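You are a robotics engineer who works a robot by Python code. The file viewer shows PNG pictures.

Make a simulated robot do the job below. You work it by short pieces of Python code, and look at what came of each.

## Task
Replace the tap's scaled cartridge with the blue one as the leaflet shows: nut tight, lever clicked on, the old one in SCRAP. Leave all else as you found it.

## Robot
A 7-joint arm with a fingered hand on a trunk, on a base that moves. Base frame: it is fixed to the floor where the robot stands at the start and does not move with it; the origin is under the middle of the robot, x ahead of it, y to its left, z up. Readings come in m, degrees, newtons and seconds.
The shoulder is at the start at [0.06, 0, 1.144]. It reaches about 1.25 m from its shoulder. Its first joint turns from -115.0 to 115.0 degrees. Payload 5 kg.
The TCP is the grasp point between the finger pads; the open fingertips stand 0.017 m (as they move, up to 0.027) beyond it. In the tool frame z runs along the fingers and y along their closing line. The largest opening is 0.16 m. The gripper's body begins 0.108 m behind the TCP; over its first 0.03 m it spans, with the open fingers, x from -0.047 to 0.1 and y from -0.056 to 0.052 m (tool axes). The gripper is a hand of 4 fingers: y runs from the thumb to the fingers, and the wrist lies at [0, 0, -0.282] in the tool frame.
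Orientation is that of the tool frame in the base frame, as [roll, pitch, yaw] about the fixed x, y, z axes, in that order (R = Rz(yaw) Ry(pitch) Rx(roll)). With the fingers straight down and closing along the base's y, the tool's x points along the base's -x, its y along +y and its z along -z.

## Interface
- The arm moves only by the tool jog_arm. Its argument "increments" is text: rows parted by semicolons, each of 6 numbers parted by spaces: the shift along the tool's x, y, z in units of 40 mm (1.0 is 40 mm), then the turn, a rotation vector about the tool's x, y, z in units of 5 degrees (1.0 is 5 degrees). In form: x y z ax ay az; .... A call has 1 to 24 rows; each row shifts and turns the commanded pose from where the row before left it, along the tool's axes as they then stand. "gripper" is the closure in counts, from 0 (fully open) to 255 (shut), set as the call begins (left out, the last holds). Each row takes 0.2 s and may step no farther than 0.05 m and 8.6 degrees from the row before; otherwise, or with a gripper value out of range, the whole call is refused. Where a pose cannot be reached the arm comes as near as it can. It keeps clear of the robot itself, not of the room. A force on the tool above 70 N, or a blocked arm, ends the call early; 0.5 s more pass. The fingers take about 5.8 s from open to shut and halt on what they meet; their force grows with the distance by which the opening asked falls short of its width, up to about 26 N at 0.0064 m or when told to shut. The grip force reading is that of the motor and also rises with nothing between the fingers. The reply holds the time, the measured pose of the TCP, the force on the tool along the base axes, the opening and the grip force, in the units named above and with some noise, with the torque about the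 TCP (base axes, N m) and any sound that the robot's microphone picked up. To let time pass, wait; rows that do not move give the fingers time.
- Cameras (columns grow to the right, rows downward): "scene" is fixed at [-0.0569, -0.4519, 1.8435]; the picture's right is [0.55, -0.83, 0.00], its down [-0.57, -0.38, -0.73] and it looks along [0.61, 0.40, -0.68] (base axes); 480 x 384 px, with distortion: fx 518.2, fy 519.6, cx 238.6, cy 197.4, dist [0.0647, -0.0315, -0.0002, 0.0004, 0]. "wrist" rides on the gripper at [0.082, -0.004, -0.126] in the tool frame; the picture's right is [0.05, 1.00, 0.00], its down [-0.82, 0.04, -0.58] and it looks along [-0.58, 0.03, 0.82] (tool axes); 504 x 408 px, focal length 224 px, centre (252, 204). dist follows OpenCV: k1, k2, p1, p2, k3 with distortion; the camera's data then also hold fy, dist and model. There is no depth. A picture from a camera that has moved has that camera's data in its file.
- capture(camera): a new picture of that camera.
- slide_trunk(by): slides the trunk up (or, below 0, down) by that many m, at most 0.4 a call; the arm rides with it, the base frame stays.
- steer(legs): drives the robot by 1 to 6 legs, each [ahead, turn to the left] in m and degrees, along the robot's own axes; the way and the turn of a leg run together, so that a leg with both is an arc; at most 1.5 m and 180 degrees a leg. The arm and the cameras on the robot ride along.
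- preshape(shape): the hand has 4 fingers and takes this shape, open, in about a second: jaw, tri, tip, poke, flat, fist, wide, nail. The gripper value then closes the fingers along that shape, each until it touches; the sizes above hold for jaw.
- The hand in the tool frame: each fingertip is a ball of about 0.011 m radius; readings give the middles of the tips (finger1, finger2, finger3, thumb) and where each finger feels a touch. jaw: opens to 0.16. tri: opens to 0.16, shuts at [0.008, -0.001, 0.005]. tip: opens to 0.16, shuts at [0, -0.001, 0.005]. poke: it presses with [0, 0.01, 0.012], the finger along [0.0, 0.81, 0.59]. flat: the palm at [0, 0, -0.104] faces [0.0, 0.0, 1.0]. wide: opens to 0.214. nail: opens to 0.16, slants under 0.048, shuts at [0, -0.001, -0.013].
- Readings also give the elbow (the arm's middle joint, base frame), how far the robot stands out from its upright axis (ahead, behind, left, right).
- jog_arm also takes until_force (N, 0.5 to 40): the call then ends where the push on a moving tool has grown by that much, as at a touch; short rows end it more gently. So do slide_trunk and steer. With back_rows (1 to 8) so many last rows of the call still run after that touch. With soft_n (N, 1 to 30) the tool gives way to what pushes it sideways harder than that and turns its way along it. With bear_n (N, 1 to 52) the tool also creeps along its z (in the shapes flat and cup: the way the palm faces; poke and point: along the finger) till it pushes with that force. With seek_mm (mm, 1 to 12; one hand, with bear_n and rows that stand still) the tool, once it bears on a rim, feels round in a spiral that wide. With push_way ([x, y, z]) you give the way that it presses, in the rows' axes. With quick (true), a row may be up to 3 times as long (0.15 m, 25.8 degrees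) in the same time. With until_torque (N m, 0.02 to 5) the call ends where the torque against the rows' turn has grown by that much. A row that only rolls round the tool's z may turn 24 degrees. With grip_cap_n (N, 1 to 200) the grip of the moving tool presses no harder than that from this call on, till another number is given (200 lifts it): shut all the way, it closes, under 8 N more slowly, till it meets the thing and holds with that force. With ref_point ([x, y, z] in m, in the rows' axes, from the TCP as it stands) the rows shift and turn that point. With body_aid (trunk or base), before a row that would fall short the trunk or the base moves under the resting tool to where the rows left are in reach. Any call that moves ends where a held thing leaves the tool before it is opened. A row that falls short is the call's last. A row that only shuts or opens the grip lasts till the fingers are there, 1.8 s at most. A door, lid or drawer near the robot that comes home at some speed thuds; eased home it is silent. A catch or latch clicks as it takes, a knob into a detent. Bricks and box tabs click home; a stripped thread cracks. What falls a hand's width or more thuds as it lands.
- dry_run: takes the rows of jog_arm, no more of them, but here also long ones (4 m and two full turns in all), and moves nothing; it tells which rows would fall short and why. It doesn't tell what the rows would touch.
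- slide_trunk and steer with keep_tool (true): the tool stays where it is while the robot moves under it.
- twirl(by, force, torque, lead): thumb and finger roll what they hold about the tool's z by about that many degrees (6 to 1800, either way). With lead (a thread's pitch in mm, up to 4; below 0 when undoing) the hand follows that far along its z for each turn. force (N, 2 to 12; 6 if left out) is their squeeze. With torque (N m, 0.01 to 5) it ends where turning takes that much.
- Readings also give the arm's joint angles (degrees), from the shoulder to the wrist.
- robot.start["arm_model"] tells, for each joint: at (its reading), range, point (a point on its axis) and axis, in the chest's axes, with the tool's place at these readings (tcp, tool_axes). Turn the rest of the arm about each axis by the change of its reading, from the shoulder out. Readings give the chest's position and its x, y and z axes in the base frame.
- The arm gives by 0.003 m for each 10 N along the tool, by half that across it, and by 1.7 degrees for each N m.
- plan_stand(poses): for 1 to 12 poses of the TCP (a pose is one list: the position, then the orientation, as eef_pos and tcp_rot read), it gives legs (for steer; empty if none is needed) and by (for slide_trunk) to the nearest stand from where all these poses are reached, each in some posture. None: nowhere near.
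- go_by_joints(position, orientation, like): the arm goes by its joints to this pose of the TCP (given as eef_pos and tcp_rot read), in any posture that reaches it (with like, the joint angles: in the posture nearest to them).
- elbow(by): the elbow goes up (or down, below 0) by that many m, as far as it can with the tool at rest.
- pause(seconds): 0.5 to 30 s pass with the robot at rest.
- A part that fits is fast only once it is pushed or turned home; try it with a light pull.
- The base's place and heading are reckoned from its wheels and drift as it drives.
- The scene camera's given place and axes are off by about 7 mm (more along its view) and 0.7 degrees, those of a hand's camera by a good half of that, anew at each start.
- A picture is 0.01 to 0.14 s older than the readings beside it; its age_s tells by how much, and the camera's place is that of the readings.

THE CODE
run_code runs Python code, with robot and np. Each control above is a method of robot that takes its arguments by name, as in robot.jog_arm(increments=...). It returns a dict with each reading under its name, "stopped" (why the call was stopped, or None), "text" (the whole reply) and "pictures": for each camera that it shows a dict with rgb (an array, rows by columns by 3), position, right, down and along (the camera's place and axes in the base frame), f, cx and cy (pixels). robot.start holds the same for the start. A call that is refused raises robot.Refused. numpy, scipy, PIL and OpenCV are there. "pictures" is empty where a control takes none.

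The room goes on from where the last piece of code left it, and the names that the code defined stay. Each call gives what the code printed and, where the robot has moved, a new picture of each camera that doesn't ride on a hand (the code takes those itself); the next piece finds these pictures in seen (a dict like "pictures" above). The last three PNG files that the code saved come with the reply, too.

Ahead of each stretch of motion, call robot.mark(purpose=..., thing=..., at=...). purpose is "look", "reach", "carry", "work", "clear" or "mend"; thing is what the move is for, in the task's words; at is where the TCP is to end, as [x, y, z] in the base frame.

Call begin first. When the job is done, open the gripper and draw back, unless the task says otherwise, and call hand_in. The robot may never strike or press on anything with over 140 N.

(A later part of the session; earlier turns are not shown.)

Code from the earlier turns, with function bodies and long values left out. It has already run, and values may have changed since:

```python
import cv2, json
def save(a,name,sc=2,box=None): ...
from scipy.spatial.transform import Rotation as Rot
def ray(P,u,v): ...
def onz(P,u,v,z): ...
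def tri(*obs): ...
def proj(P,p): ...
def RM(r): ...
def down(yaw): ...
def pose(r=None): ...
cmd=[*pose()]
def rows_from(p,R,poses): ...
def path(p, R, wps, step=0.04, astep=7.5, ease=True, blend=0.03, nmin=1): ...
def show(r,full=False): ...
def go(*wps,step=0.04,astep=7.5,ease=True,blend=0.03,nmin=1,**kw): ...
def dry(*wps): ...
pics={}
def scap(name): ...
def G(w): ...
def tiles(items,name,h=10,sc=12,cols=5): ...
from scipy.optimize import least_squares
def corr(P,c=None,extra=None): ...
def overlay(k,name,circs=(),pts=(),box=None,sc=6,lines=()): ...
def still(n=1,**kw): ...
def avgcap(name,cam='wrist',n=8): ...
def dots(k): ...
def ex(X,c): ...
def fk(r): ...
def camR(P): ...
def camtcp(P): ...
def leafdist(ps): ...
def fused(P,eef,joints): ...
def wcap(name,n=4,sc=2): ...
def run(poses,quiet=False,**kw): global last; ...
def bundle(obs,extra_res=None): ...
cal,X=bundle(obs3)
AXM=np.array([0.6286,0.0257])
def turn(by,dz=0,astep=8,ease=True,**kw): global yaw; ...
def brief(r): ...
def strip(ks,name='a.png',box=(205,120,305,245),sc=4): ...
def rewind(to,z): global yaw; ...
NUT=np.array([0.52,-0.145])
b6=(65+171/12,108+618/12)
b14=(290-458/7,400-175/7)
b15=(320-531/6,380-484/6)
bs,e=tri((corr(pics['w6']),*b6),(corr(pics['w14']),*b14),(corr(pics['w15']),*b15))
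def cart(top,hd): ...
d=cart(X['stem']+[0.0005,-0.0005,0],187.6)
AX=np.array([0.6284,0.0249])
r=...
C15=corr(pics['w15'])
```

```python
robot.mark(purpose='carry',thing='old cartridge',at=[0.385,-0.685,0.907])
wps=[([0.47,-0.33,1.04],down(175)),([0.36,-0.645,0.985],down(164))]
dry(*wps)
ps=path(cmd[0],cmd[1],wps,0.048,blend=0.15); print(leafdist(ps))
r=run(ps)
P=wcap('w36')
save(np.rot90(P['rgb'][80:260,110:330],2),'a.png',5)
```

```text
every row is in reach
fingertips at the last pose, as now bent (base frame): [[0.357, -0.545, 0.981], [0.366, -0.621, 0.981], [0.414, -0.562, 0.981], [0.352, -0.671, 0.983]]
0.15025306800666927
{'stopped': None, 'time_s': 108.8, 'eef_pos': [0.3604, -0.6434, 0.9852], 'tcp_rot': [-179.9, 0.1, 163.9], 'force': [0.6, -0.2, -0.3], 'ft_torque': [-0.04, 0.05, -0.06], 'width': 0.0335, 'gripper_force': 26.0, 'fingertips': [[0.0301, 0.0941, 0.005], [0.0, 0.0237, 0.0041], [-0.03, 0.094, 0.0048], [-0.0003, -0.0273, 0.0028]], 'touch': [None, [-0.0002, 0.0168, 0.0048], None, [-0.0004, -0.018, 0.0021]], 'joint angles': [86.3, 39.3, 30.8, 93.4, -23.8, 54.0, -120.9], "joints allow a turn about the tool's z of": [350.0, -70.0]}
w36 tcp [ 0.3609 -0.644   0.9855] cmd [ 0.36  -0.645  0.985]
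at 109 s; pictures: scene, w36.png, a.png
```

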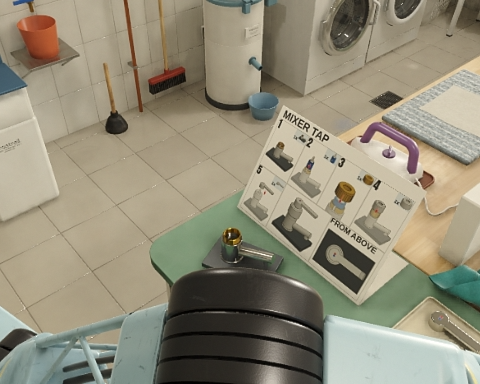

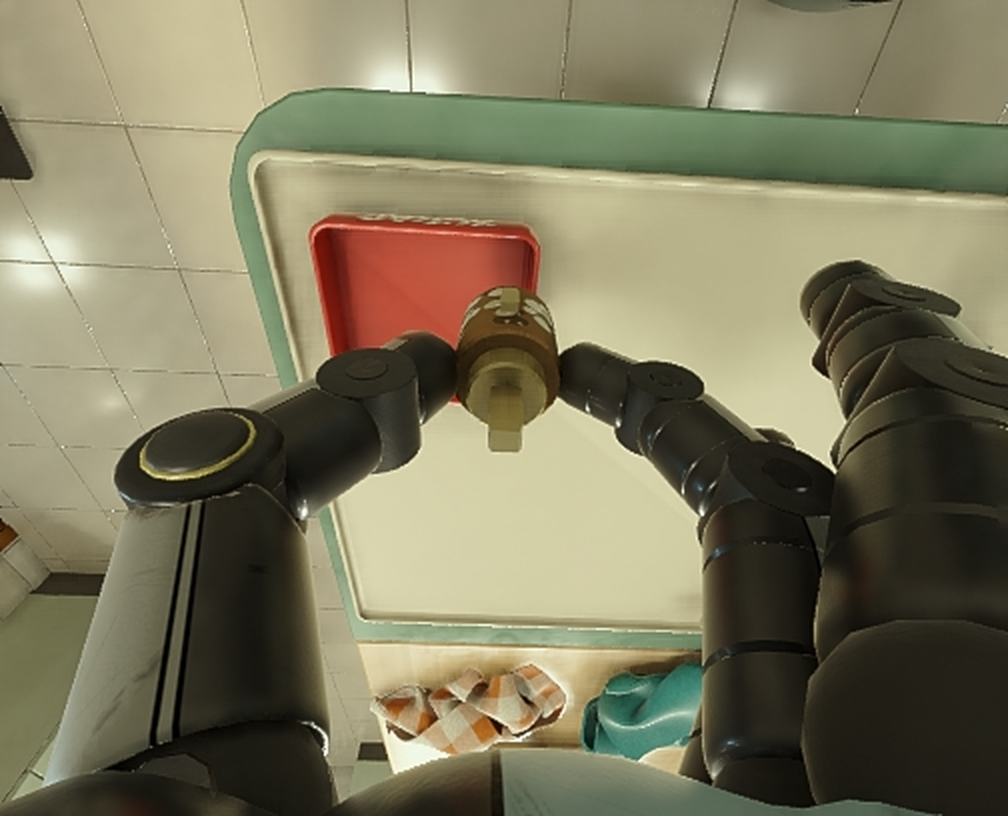

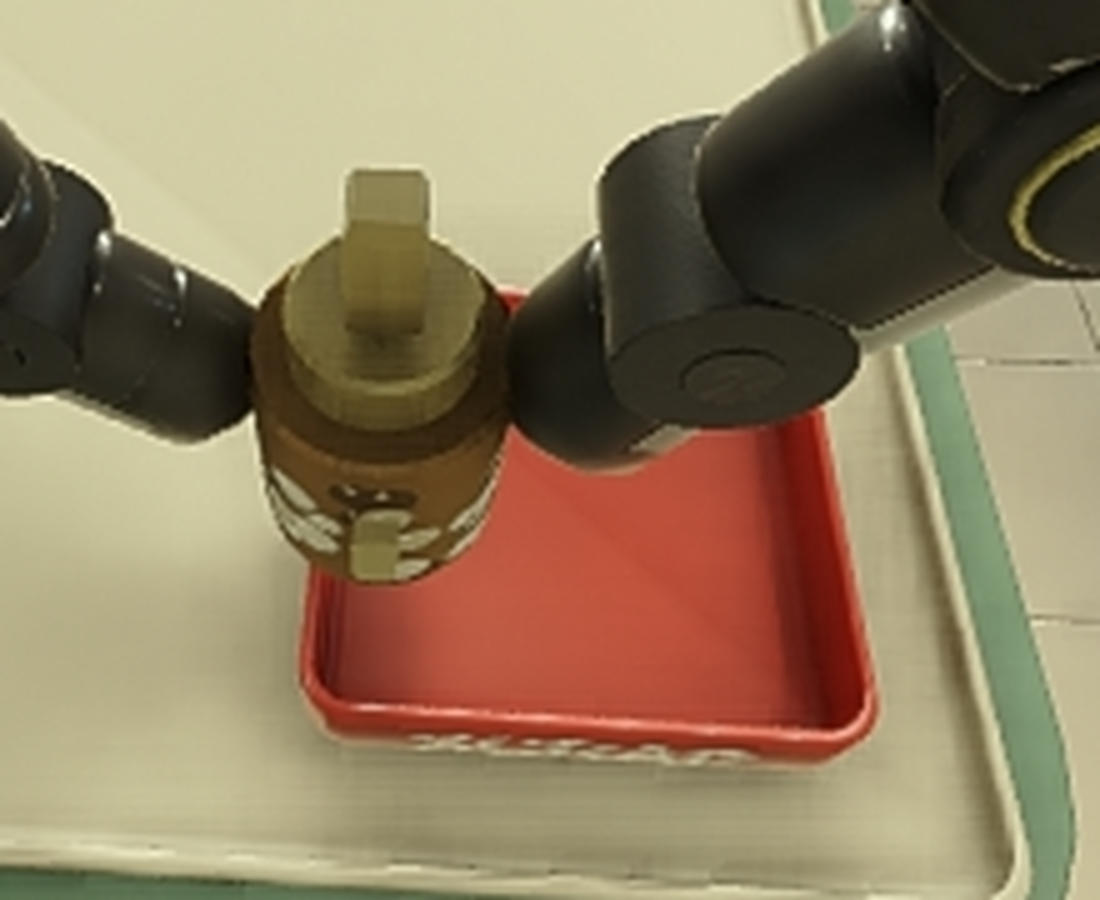

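```python
C=corr(pics['w36']); a,b,c_=[onz(C,u,v,0.891) for u,v in((270,114),(154,109),(228,202))]; print(a,b,c_)
hd=Rot.from_euler('z',164,degrees=True).apply([1,0,0]); BIN=(a+b)/2+hd*((c_-(a+b)/2)@hd)/2; print(BIN)
assert np.linalg.norm(BIN[:2]-[0.382,-0.688])<0.02
r=go(([*BIN[:2],0.955],down(164)),([*BIN[:2],0.917],down(164)),step=0.025,blend=0.02,quiet=True)
r=go(([*BIN[:2],0.897],down(164)),step=0.0025,ease=False,until_force=2.5)
P=wcap('w37')
```

```text
[ 0.3408 -0.6247  0.891 ] [ 0.313  -0.7266  0.891 ] [ 0.4263 -0.6903  0.891 ]
[ 0.3748 -0.6894  0.891 ]
{'stopped': "stopped in row 7: the force on the tool changed by as much as was asked; the commanded pose now lies on the row's line, as far along as the tool got", 'time_s': 112.0, 'eef_pos': [0.3753, -0.6891, 0.9077], 'tcp_rot': [-179.6, 0.0, 163.9], 'force': [-0.3, 0.0, 0.6], 'ft_torque': [0.04, 0.03, -0.03], 'width': 0.033, 'gripper_force': 25.9, 'fingertips': [[0.0301, 0.0941, 0.005], [0.0, 0.0237, 0.0041], [-0.03, 0.094, 0.0048], [0.0, -0.0268, 0.0033]], 'touch': [None, [-0.0004, 0.0163, 0.0047], None, [0.0, -0.0176, 0.003]], 'joint angles': [83.1, 48.5, 27.5, 86.7, -26.7, 51.1, -120.6], "joints allow a turn about the tool's z of": [350.0, -70.0], 'stopped in row 7': "the force on the tool changed by as much as was asked; the commanded pose now lies on the row's line, as far along as the tool got"}
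w37 tcp [ 0.3758 -0.6894  0.9072] cmd [ 0.3748 -0.6894  0.9077]
at 112 s; pictures: scene, w37.png
```

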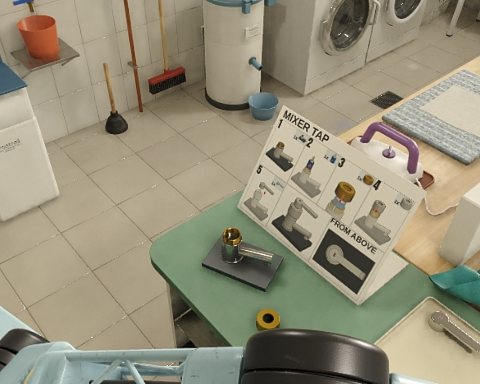

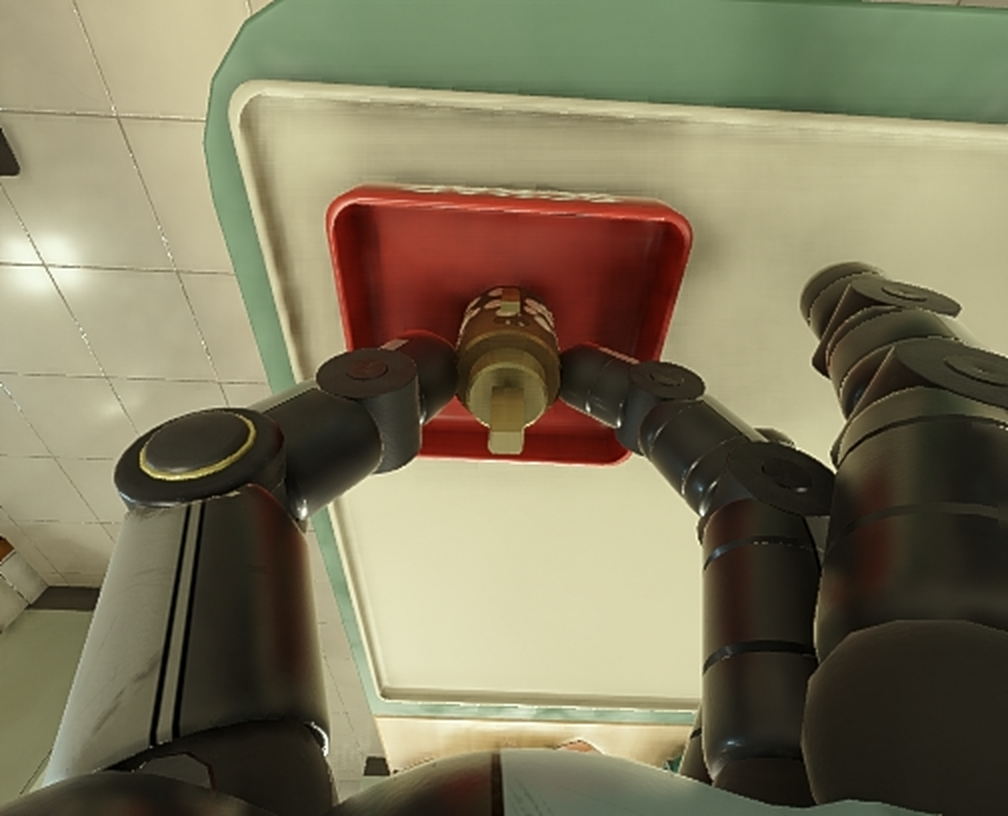

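```python
robot.mark(purpose='clear',thing='old cartridge',at=[*BIN[:2],0.975])
r=still(1,gripper=G(0.048),quiet=True)
BL=bs[:2]-[0.0005,0.0007]
robot.mark(purpose='reach',thing='blue cartridge',at=[*BL,0.905])
r=go(([*BIN[:2],0.99],down(164)),([*(BL*0.85+BIN[:2]*0.15),0.99],down(164)),([*BL,0.973],down(164)),step=0.04,blend=0.02)
P=wcap('w38')
overlay('w38','a.png',**cart(bs,164),box=(215,100,295,180),sc=11)
strip(['w32','w38'],'b.png',box=(220,105,290,180),sc=8)
```

```text
{'stopped': None, 'time_s': 116.3, 'eef_pos': [0.4734, -0.4064, 0.9707], 'tcp_rot': [-179.5, 0.0, 163.9], 'force': [0.2, 0.1, 0.6], 'ft_torque': [0.0, 0.01, 0.0], 'width': 0.0491, 'gripper_force': 0.0, 'fingertips': [[0.0311, 0.1243, -0.0145], [0.0002, 0.0353, 0.0067], [-0.0304, 0.1242, -0.0151], [-0.0001, -0.0371, 0.0047]], 'joint angles': [70.4, 28.4, 32.1, 115.2, -22.8, 42.2, -98.2], "joints allow a turn about the tool's z of": [350.0, -110.0]}
w38 tcp [ 0.474  -0.4064  0.9707] cmd [ 0.4733 -0.4073  0.973 ]
at 116 s; pictures: scene, w38.png, a.png, b.png
```

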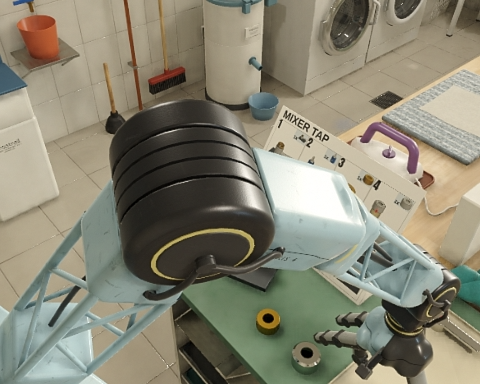

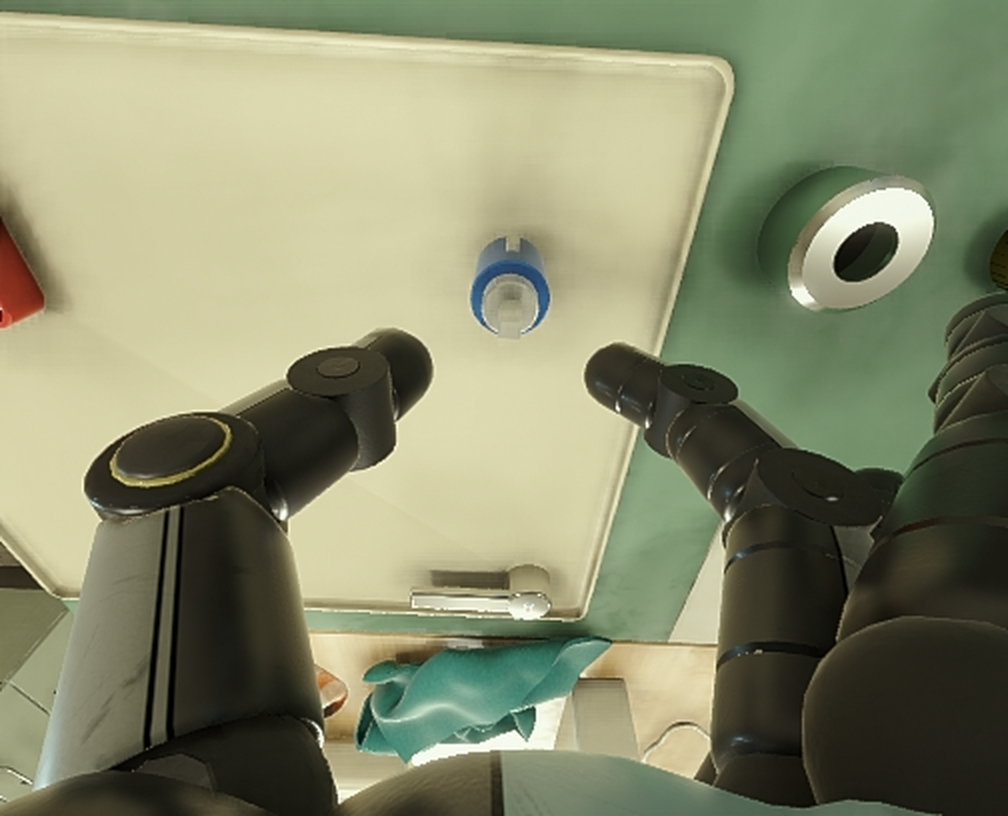

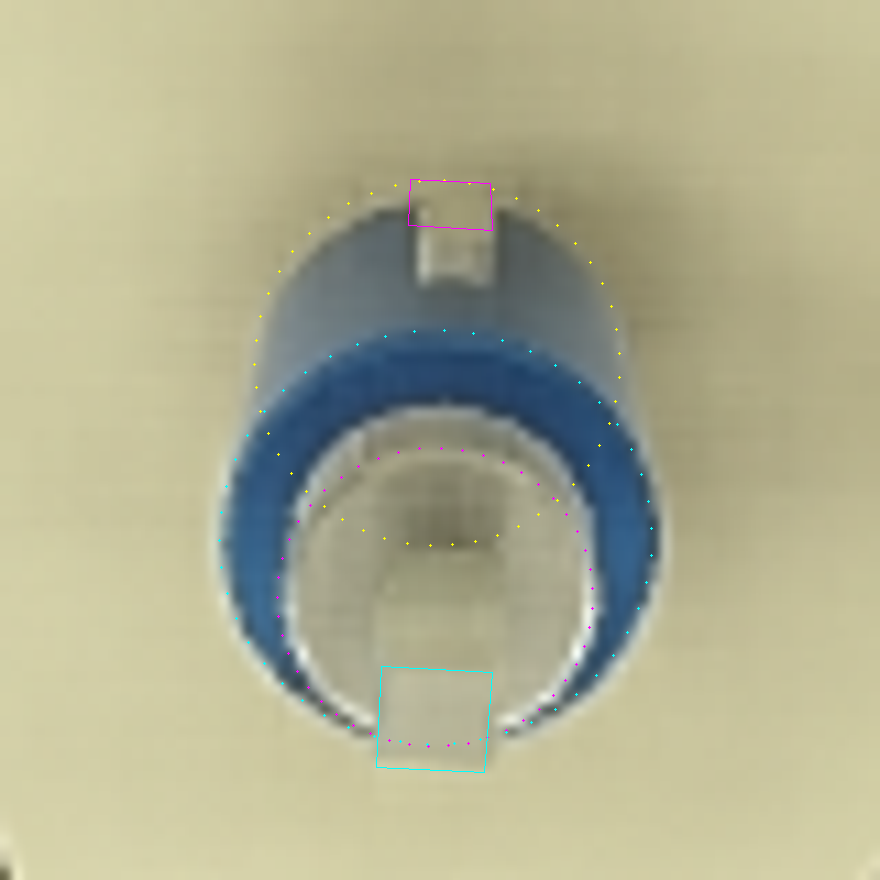

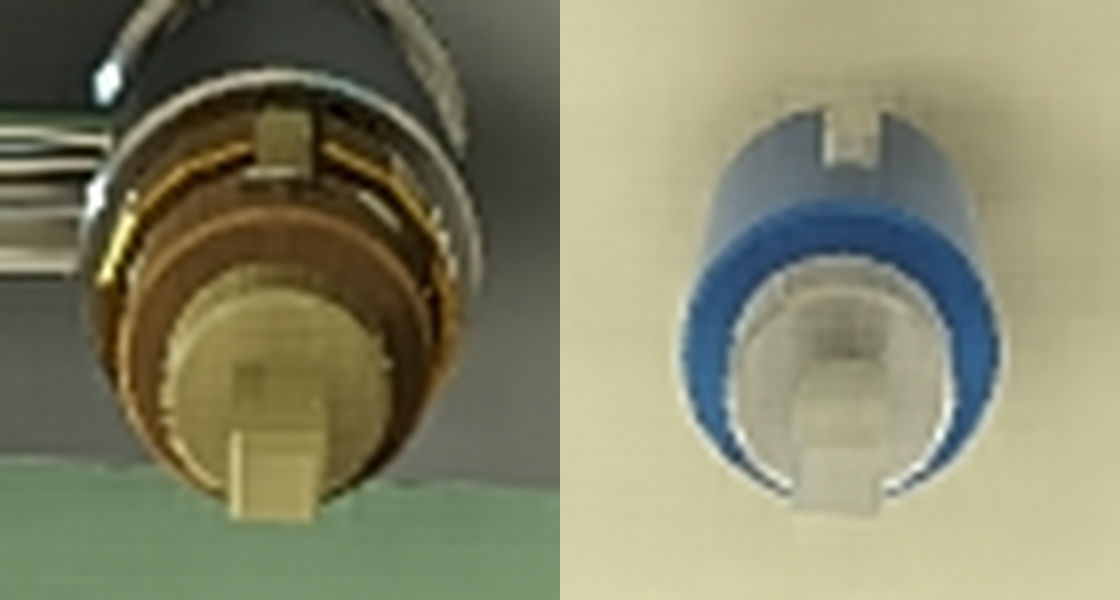

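```python
cmd[0][2]=0.9715
t=np.r_[BL,0.9045]+down(164).apply([0.0002,0.0003,0])
r=go((t,down(163.3)),step=0.018,quiet=True)
P=wcap('w39')
r=still(1,gripper=G(0.022))
P=wcap('w40')
strip(['w33','w39','w40'],box=(205,120,305,245),sc=4)
```

```text
w39 tcp [ 0.4735 -0.4063  0.9027] cmd [ 0.4732 -0.407   0.9045]
{'stopped': None, 'time_s': 119.1, 'eef_pos': [0.4735, -0.4067, 0.9033], 'tcp_rot': [-179.7, -0.1, 163.4], 'force': [0.6, 0.2, 0.5], 'mean force': [0.18, -0.08, -0.07], 'ft_torque': [0.02, 0.01, 0.04], 'width': 0.0322, 'gripper_force': 26.0, 'fingertips': [[0.0309, 0.1103, -0.0038], [0.0005, 0.025, 0.0054], [-0.0301, 0.1109, -0.0044], [0.0004, -0.0277, 0.0036]], 'touch': [None, [-0.0003, 0.0175, 0.005], None, [-0.001, -0.0183, 0.0032]], 'joint angles': [66.8, 34.1, 27.7, 116.4, -27.0, 35.6, -94.2], "joints allow a turn about the tool's z of": [340.0, -110.0]}
w40 tcp [ 0.4738 -0.4064  0.9027] cmd [ 0.4732 -0.407   0.9045]
at 119 s; pictures: scene, w39.png, w40.png, a.png
```

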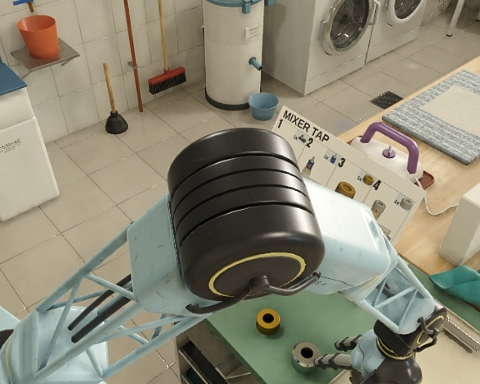

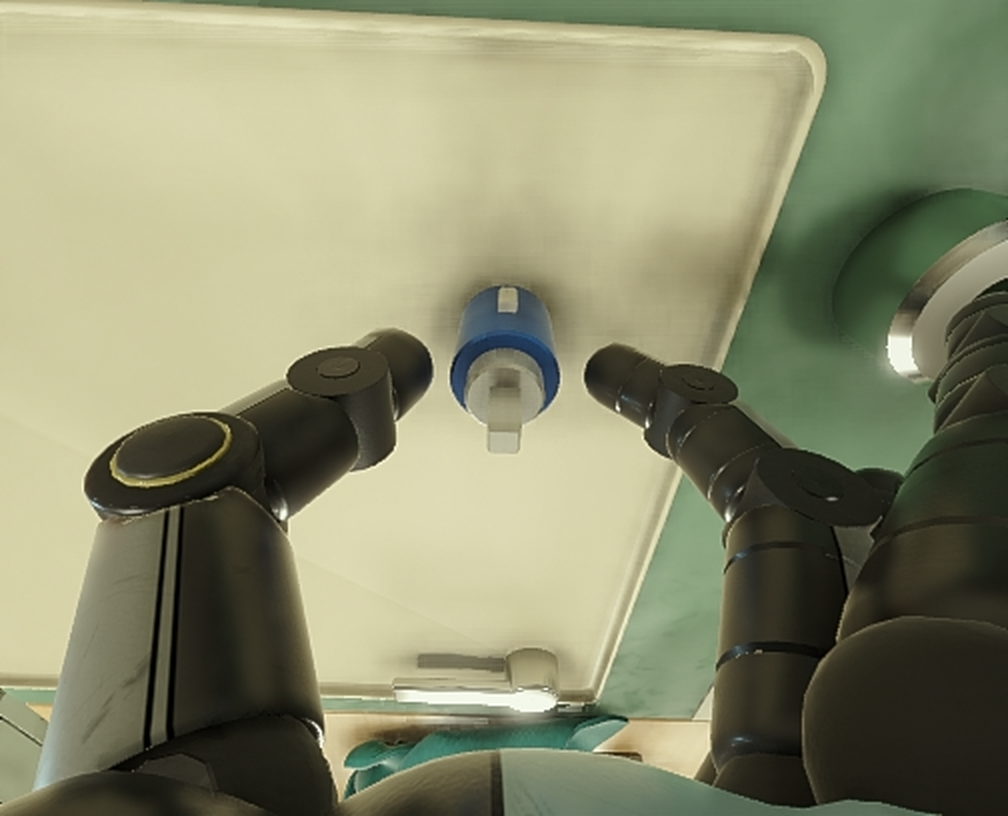

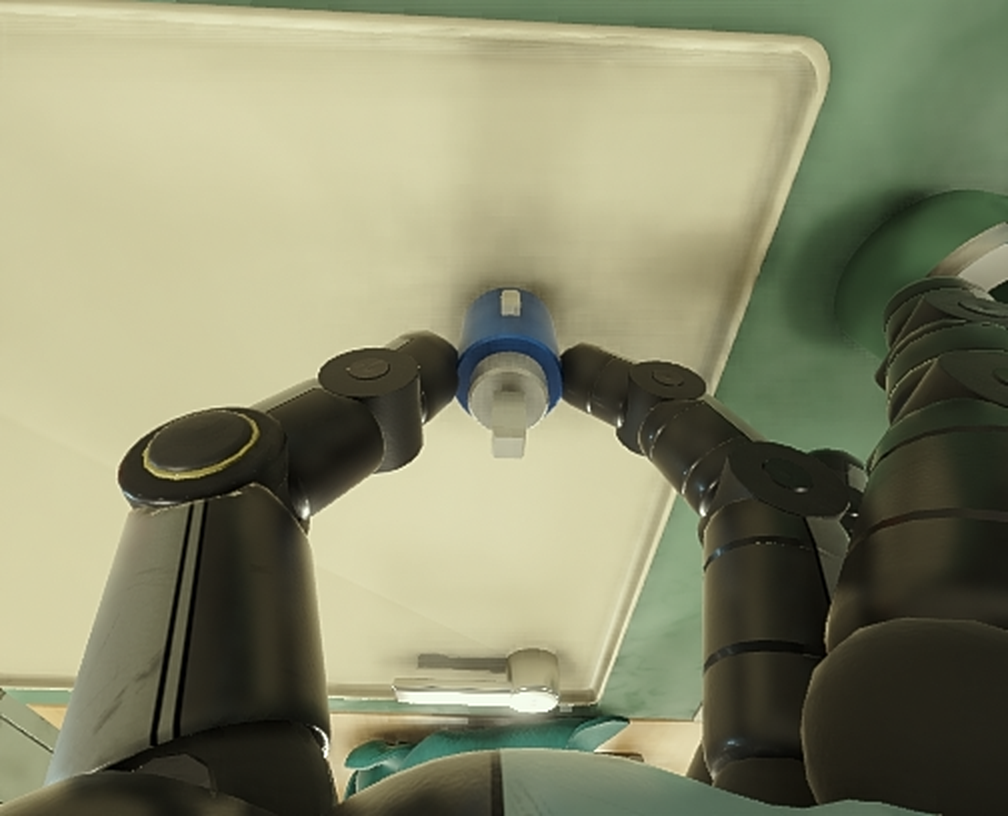

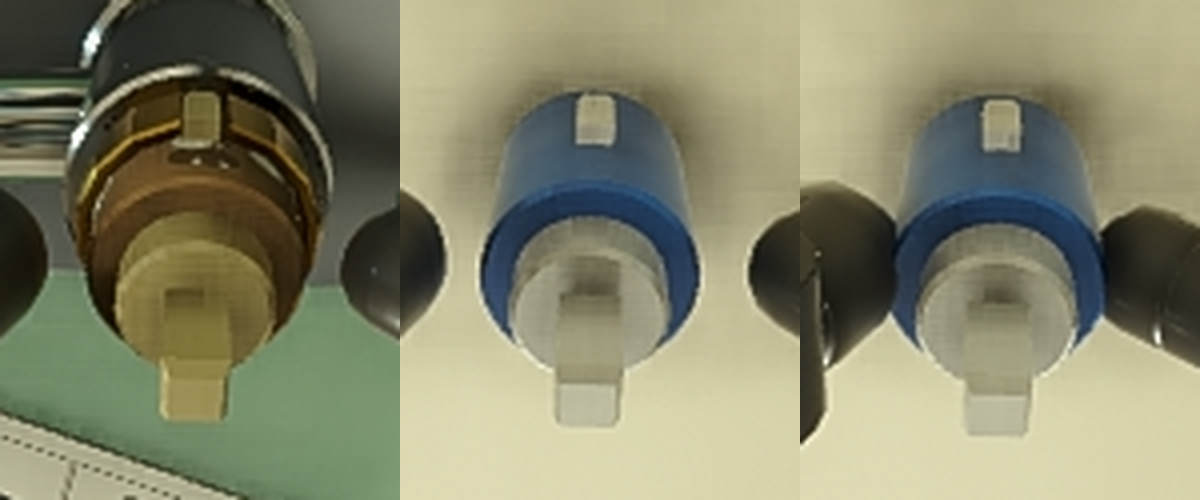

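```python
cmd[0][2]=0.9033
robot.mark(purpose='carry',thing='blue cartridge',at=[*AX,0.965])
wps=[([*cmd[0][:2],1.0],down(164)),([0.57,-0.15,1.035],down(178)),([*AX,1.025],down(187.6))]
ps=path(cmd[0],cmd[1],wps,0.042,blend=0.04); print(leafdist(ps))
r=run(ps)
P=wcap('w41')
strip(['w35','w41'],box=(215,105,295,240),sc=7)
```

```text
0.1205208667546799
{'stopped': None, 'time_s': 122.6, 'eef_pos': [0.6288, 0.0261, 1.0236], 'tcp_rot': [-179.6, 0.2, -172.6], 'force': [-0.1, 0.4, -1.3], 'ft_torque': [-0.02, -0.01, 0.01], 'width': 0.0322, 'gripper_force': 26.2, 'fingertips': [[0.0298, 0.1003, 0.0025], [0.0005, 0.025, 0.0054], [-0.0299, 0.0996, 0.003], [0.0004, -0.0277, 0.0036]], 'touch': [None, [0.0, 0.0172, 0.0051], None, [-0.0016, -0.0173, 0.0025]], 'joint angles': [33.7, 25.9, 44.7, 114.9, -24.6, 48.6, -72.6], "joints allow a turn about the tool's z of": [320.0, -130.0]}
w41 tcp [0.6292 0.0261 1.0238] cmd [0.6284 0.0249 1.025 ]
at 123 s; pictures: scene, w41.png, a.png
```

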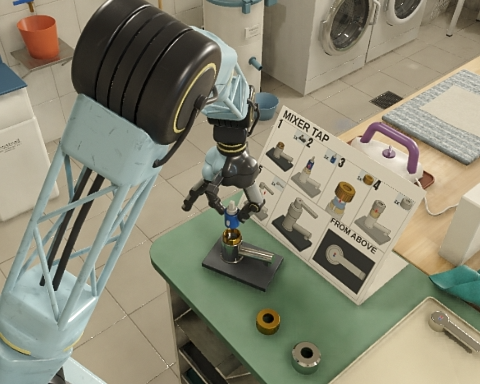

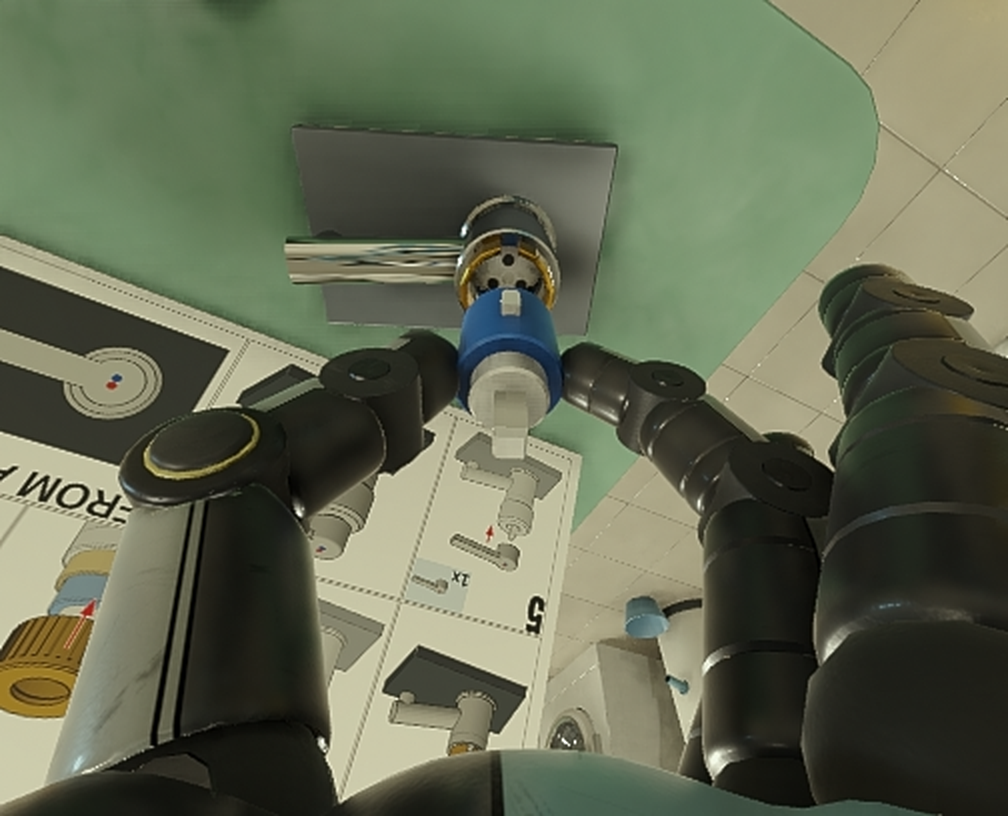

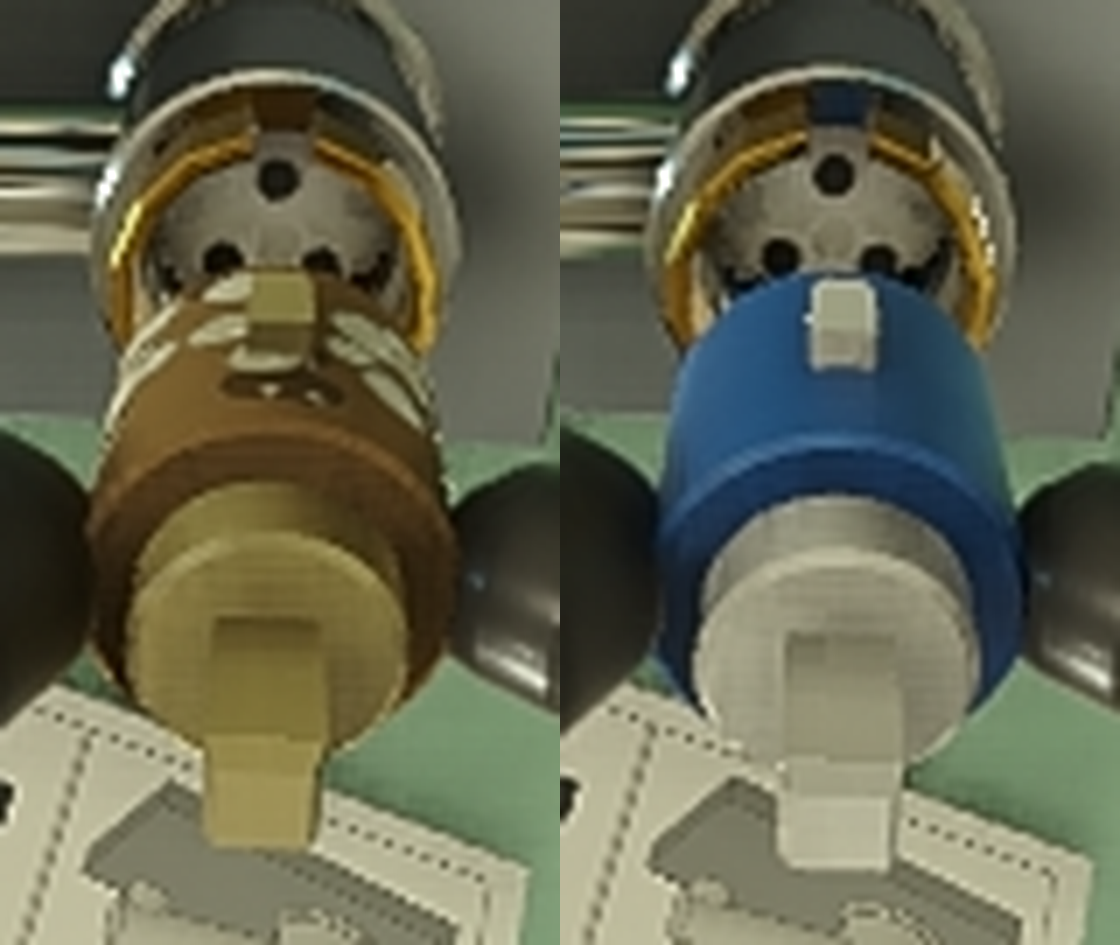

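```python
def blob(k,u,v,h=5):
    a=pics[k]['rgb'].astype(float).mean(2); u0,v0=int(u)-h,int(v)-h; s=a[v0:v0+2*h+1,u0:u0+2*h+1]; w=np.clip((s.min()+np.median(s))/2-s,0,None)
    y,x=np.mgrid[:2*h+1,:2*h+1]; return u0+(w*x).sum()/w.sum()+.5,v0+(w*y).sum()/w.sum()+.5
for k in('w35','w41'):
    uv=blob(k,254.5,130); print(k,uv,onz(corr(pics[k]),*uv,0.927),camtcp(pics[k])[1].as_euler('xyz',degrees=True))
p34,R34=camtcp(pics['w34']); Told=R34.inv().apply(np.r_[AXM,0.927]-p34); print(Told)
p35,R35=camtcp(pics['w35']); print('old at w35',p35+R35.apply(Told))
p41,R41=camtcp(pics['w41']); Tnew=Told+[-0.0003,0.00035,-0.0013]; print('new',p41+R41.apply(Tnew),AXM)
```

```text
w35 (np.float64(254.30318763583676), np.float64(130.3123641632456)) [0.6212 0.0238 0.927 ] [-179.67     -0.2225 -172.1459]
w41 (np.float64(254.15801526717559), np.float64(129.58261238337573)) [0.621  0.0241 0.927 ] [-179.7047    0.2238 -172.7756]
[-0.0002  0.0005  0.0398]
old at w35 [0.6293 0.0259 0.9847]
new [0.6298 0.0268 0.9854] [0.6286 0.0257]
at 123 s; pictures: none, as the robot has not moved
```

```python
cmd[0][2]=1.0242
IN=AX+[-0.0009,-0.0008]
r=go(([*IN,0.998],down(186.7)),step=0.012,quiet=True)
r=go(([*IN,0.958],down(186.7)),step=0.003,ease=False,until_force=4)
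P=wcap('w42')
strip(['w34','w42'],box=(205,115,305,240),sc=6)
```

```text
{'stopped': "stopped in row 14: the force on the tool changed by as much as was asked; the commanded pose now lies on the row's line, as far along as the tool got", 'time_s': 127.3, 'eef_pos': [0.6266, 0.0257, 0.9645], 'tcp_rot': [-179.9, 0.3, -173.3], 'force': [-0.1, -0.7, 1.1], 'ft_torque': [0.03, -0.01, -0.03], 'width': 0.0322, 'gripper_force': 25.9, 'fingertips': [[0.0298, 0.1003, 0.0025], [0.0005, 0.025, 0.0054], [-0.0299, 0.0996, 0.003], [0.0004, -0.0277, 0.0036]], 'touch': [None, [-0.0005, 0.0177, 0.0064], None, [-0.0013, -0.0185, 0.0029]], 'joint angles': [30.1, 30.4, 40.4, 117.0, -29.2, 42.6, -68.3], "joints allow a turn about the tool's z of": [320.0, -130.0], 'stopped in row 14': "the force on the tool changed by as much as was asked; the commanded pose now lies on the row's line, as far along as the tool got"}
w42 tcp [0.6278 0.0255 0.964 ] cmd [0.6275 0.0241 0.9645]
at 127 s; pictures: scene, w42.png, a.png
```

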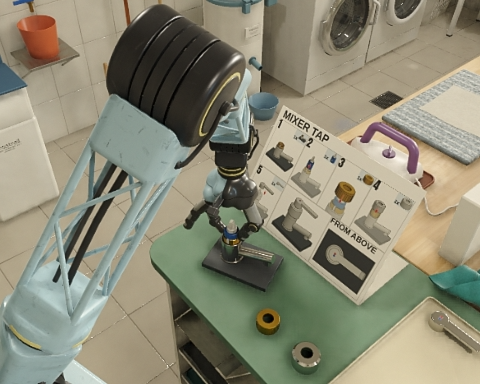

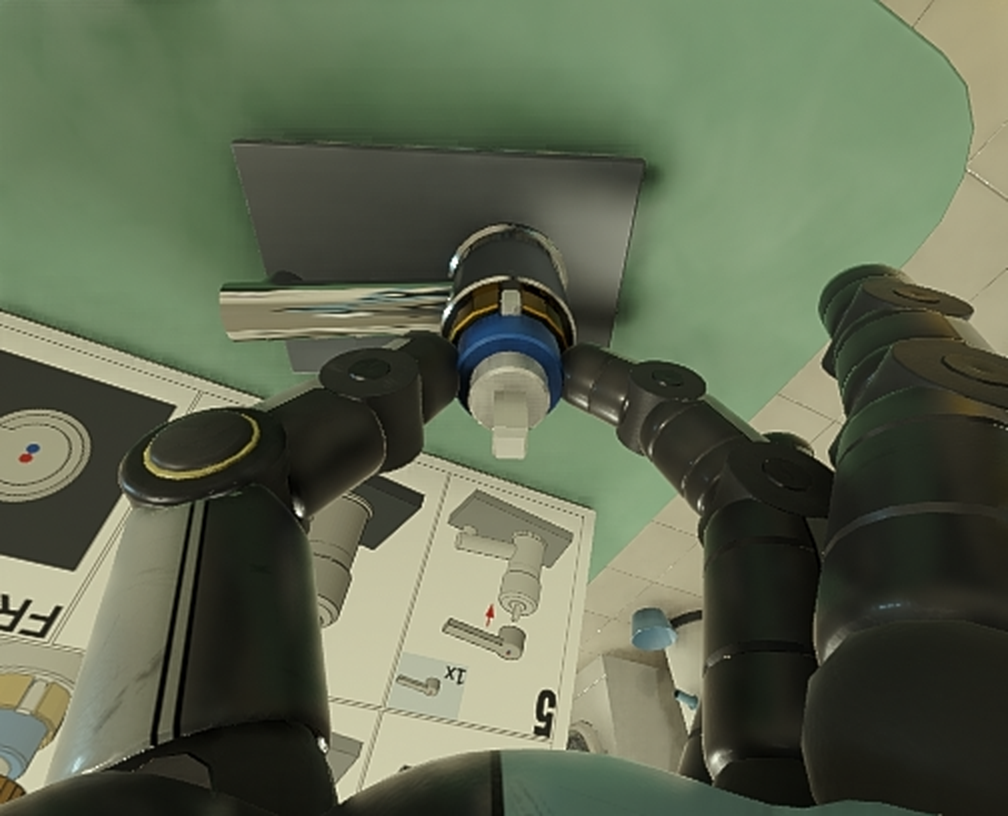

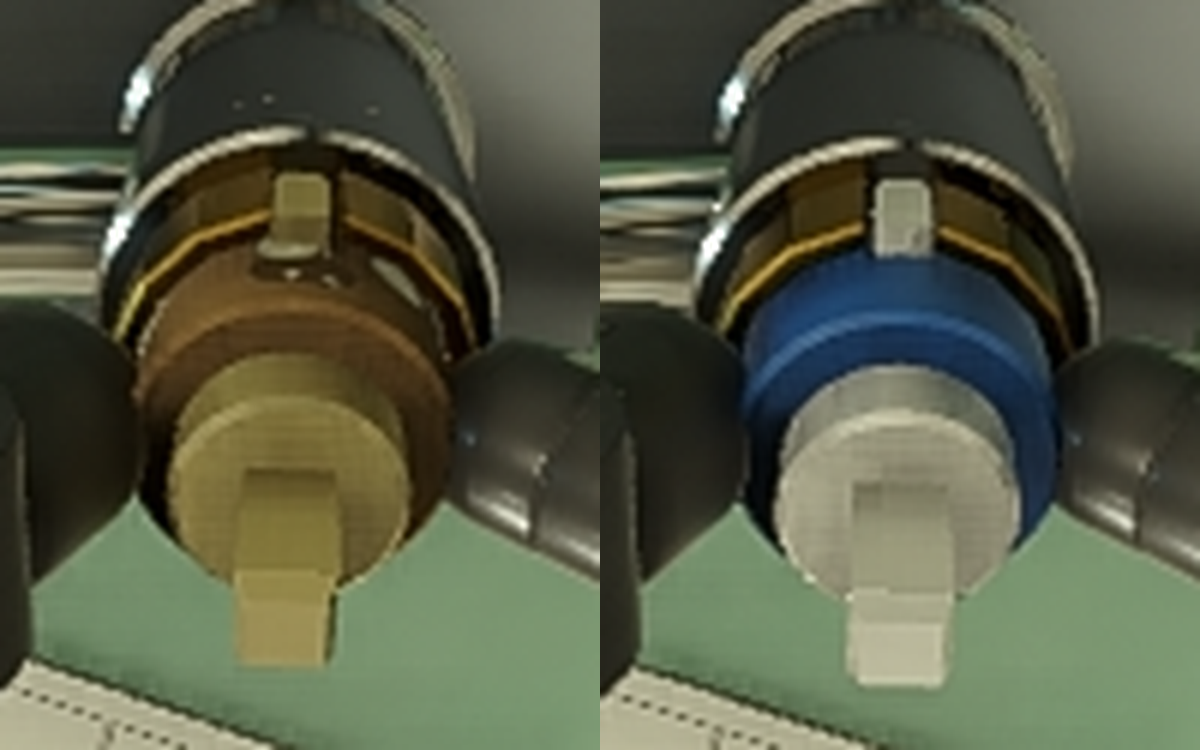

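```python
robot.mark(purpose='clear',thing='blue cartridge',at=[*IN,1.03])
cmd[0][2]=0.964
r=still(1,gripper=G(0.048),quiet=True)
P=wcap('w43'); print('stem', onz(corr(P),254,221,0.9968))
robot.mark(purpose='reach',thing='nut',at=[*NUT,0.881])
wps=[([*IN,1.045],down(190)),([0.545,-0.105,1.04],down(225)),([*NUT,0.95],down(240))]
ps=path(cmd[0],cmd[1],wps,0.04,blend=0.025); print(leafdist(ps))
r=run(ps,gripper=G(0.064))
P=wcap('w44')
strip(['w33','w43'],box=(205,115,305,240),sc=6)
overlay('w44','b.png',[([0.5205,-0.145,0.8865],0.025),([0.5205,-0.145,0.8875],0.0125)],box=(210,105,300,190),sc=9)
```

```text
w43 tcp [0.6276 0.0254 0.9637] cmd [0.6275 0.0241 0.964 ]
stem [0.6256 0.0247 0.9968]
0.14395099847502438
{'stopped': None, 'time_s': 131.7, 'eef_pos': [0.5182, -0.1441, 0.9514], 'tcp_rot': [-179.9, -0.1, -119.7], 'force': [0.7, -0.7, -0.2], 'ft_torque': [0.02, -0.05, -0.03], 'width': 0.0632, 'gripper_force': 0.0, 'fingertips': [[0.0304, 0.125, -0.0152], [0.0, 0.0421, 0.0059], [-0.0303, 0.1217, -0.0125], [-0.0005, -0.0438, 0.0036]], 'joint angles': [61.3, 28.0, 51.5, 129.5, -36.8, 38.1, -133.1], "joints allow a turn about the tool's z of": [360.0, -70.0]}
w44 tcp [ 0.5194 -0.1448  0.9501] cmd [ 0.52  -0.145  0.95 ]
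at 132 s; pictures: scene, w44.png, a.png, b.png
```

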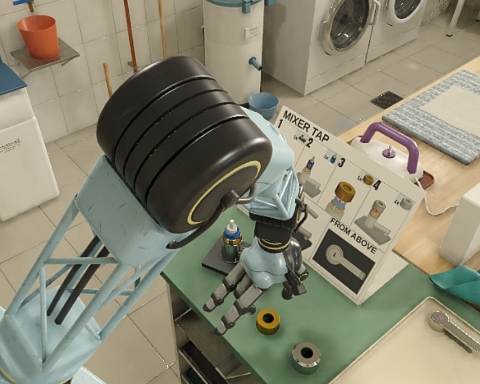

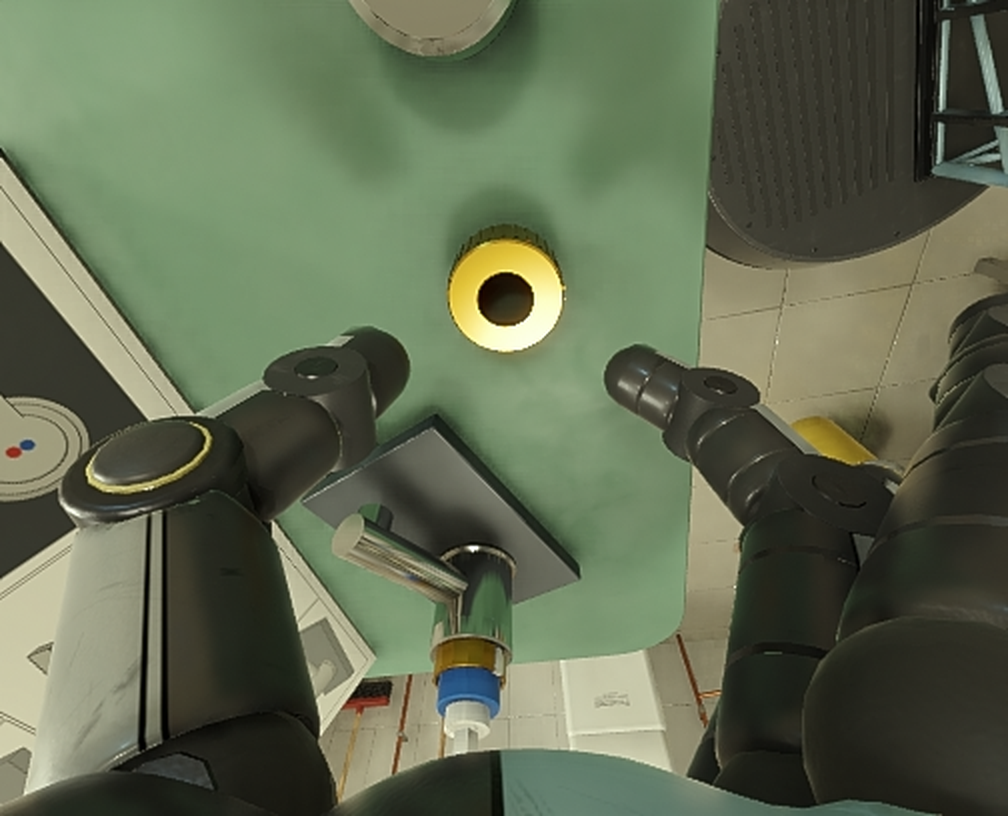

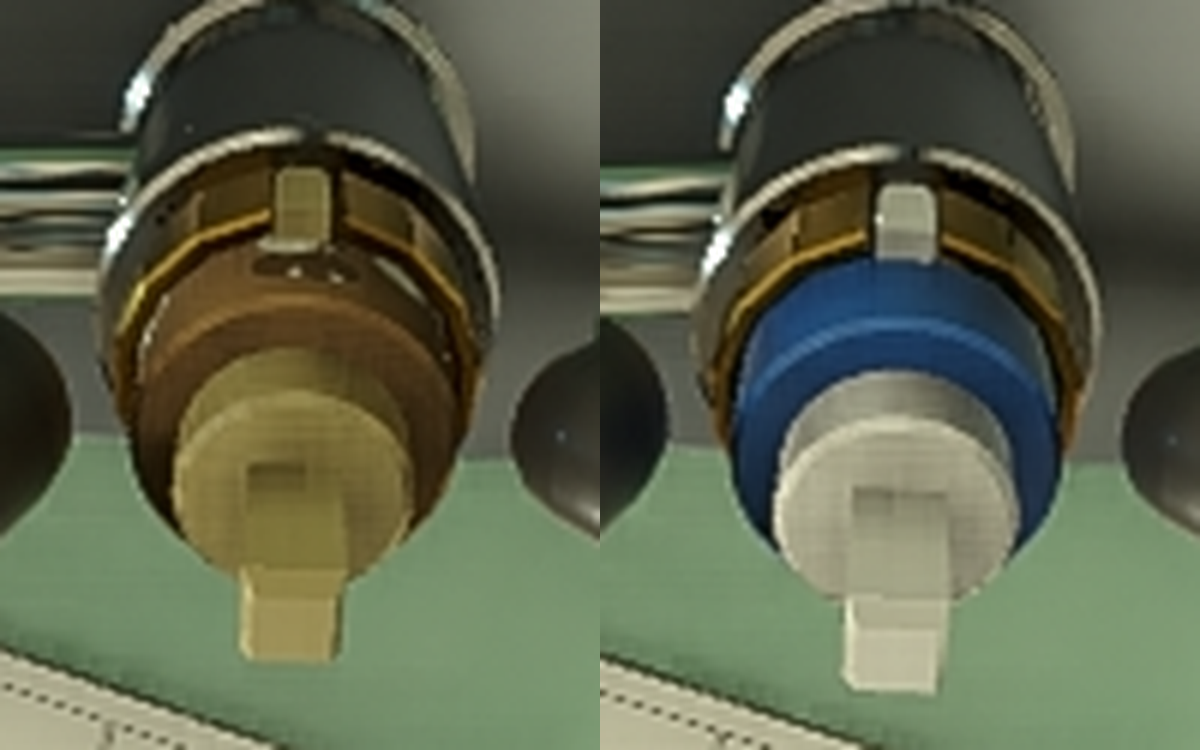

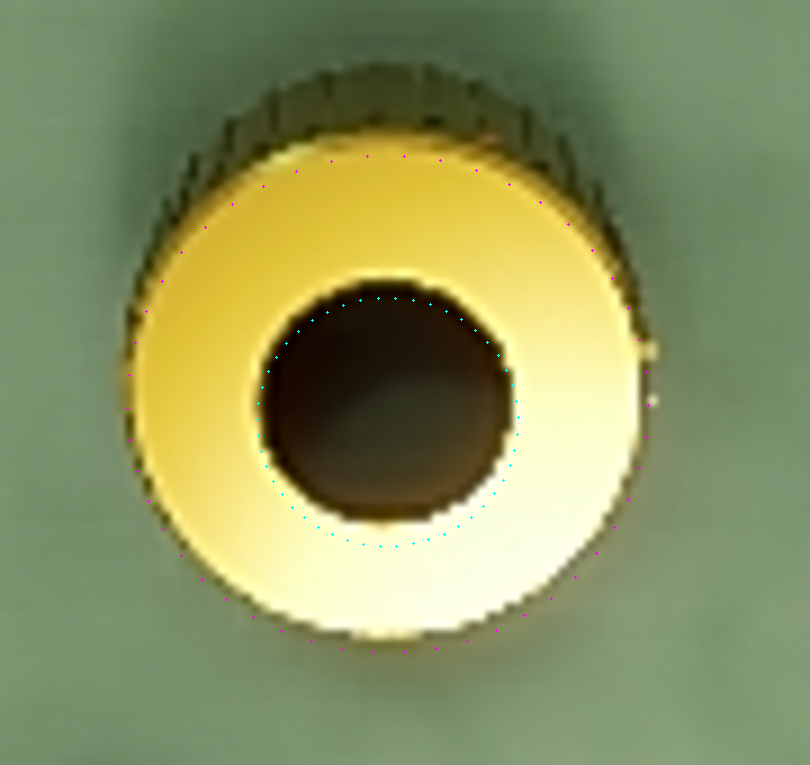

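```python
def hole(k,box,thr=90):
    a=pics[k]['rgb'].astype(float)[box[1]:box[3],box[0]:box[2]].max(2)
    from scipy import ndimage as ni
    l,n=ni.label(a<thr+60); m=l==l[a.shape[0]//2,a.shape[1]//2]; m=ni.binary_fill_holes(m)
    c,_=cv2.findContours(cv2.resize(m.astype(np.uint8),None,fx=4,fy=4,interpolation=cv2.INTER_NEAREST),cv2.RETR_EXTERNAL,cv2.CHAIN_APPROX_NONE)
    return (c[0][:,0]+.5)/4+box[:2]
def fitc(k,uv,z):
    C=corr(pics[k]); q=np.array([onz(C,u,v,z)[:2] for u,v in uv]); s=least_squares(lambda x:np.linalg.norm(q-x[:2],axis=1)-x[2],np.r_[q.mean(0),0.012],x_scale=1e-3); return s.x
h44=hole('w44',(232,130,274,170)); h31=hole('w31',(230,171,280,215))
for z in(0.884,0.886,0.888): print(z,fitc('w44',h44,z),fitc('w31',h31,z))
print(pics['w31']['tcp'],pics['w44']['tcp'])
```

```text
0.884 [ 0.5204 -0.1456  0.0123] [ 0.5212 -0.1439  0.0125]
0.886 [ 0.52   -0.1463  0.0122] [ 0.5206 -0.1451  0.0123]
0.888 [ 0.5197 -0.147   0.012 ] [ 0.52   -0.1462  0.0121]
[ 0.5207 -0.1451  0.8808] [ 0.5194 -0.1448  0.9501]
at 132 s; pictures: none, as the robot has not moved
```

```python
NG=NUT+[0.0006,-0.0012]
r=go(([*NG,0.8805],down(240)),step=0.02,quiet=True)
r=still(1,gripper=G(0.036))
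P=wcap('w45')
assert r['touch'][1] is not None and abs(r['width']-0.045)<0.004
robot.mark(purpose='carry',thing='nut',at=[*AX,0.97])
wps=[([*NG,0.99],down(245)),([0.57,-0.06,1.05],down(272)),([*AX,1.04],down(295))]
ps=path(cmd[0],cmd[1],wps,0.038,blend=0.03); print(leafdist(ps))
r=run(ps)
P=wcap('w46')
strip(['w29','w46'],box=(205,90,305,235),sc=6)
```

```text
{'stopped': None, 'time_s': 134.4, 'eef_pos': [0.5207, -0.1454, 0.8802], 'tcp_rot': [-179.8, -0.2, -119.8], 'force': [-0.4, -0.4, 0.2], 'mean force': [-0.2, -0.09, -0.16], 'ft_torque': [-0.01, -0.02, 0.07], 'width': 0.0447, 'gripper_force': 26.1, 'fingertips': [[0.0293, 0.1112, -0.004], [-0.0004, 0.0314, 0.006], [-0.0305, 0.1091, -0.0026], [-0.0001, -0.0339, 0.0025]], 'touch': [None, [0.0002, 0.0237, 0.0062], None, [-0.0008, -0.0249, 0.0029]], 'joint angles': [53.1, 34.1, 41.8, 130.4, -46.5, 31.4, -124.8], "joints allow a turn about the tool's z of": [360.0, -70.0]}
w45 tcp [ 0.5211 -0.1452  0.8798] cmd [ 0.5206 -0.1462  0.8805]
0.12184327168428198
{'stopped': None, 'time_s': 137.2, 'eef_pos': [0.6283, 0.0267, 1.0398], 'tcp_rot': [-179.9, -0.2, -64.7], 'force': [0.0, 0.5, -1.7], 'ft_torque': [0.02, 0.0, 0.0], 'width': 0.0447, 'gripper_force': 25.4, 'fingertips': [[0.0299, 0.0948, 0.0042], [-0.0004, 0.0314, 0.006], [-0.0304, 0.0997, 0.0031], [-0.0001, -0.0339, 0.0025]], 'touch': [None, [-0.0001, 0.0234, 0.0058], None, [-0.0011, -0.0258, 0.003]], 'joint angles': [50.4, 38.3, 70.9, 114.2, -43.0, 59.6, -164.3], "joints allow a turn about the tool's z of": [360.0, -30.0]}
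w46 tcp [0.6286 0.0273 1.0398] cmd [0.6284 0.0249 1.04  ]
at 137 s; pictures: scene, w45.png, w46.png, a.png
```

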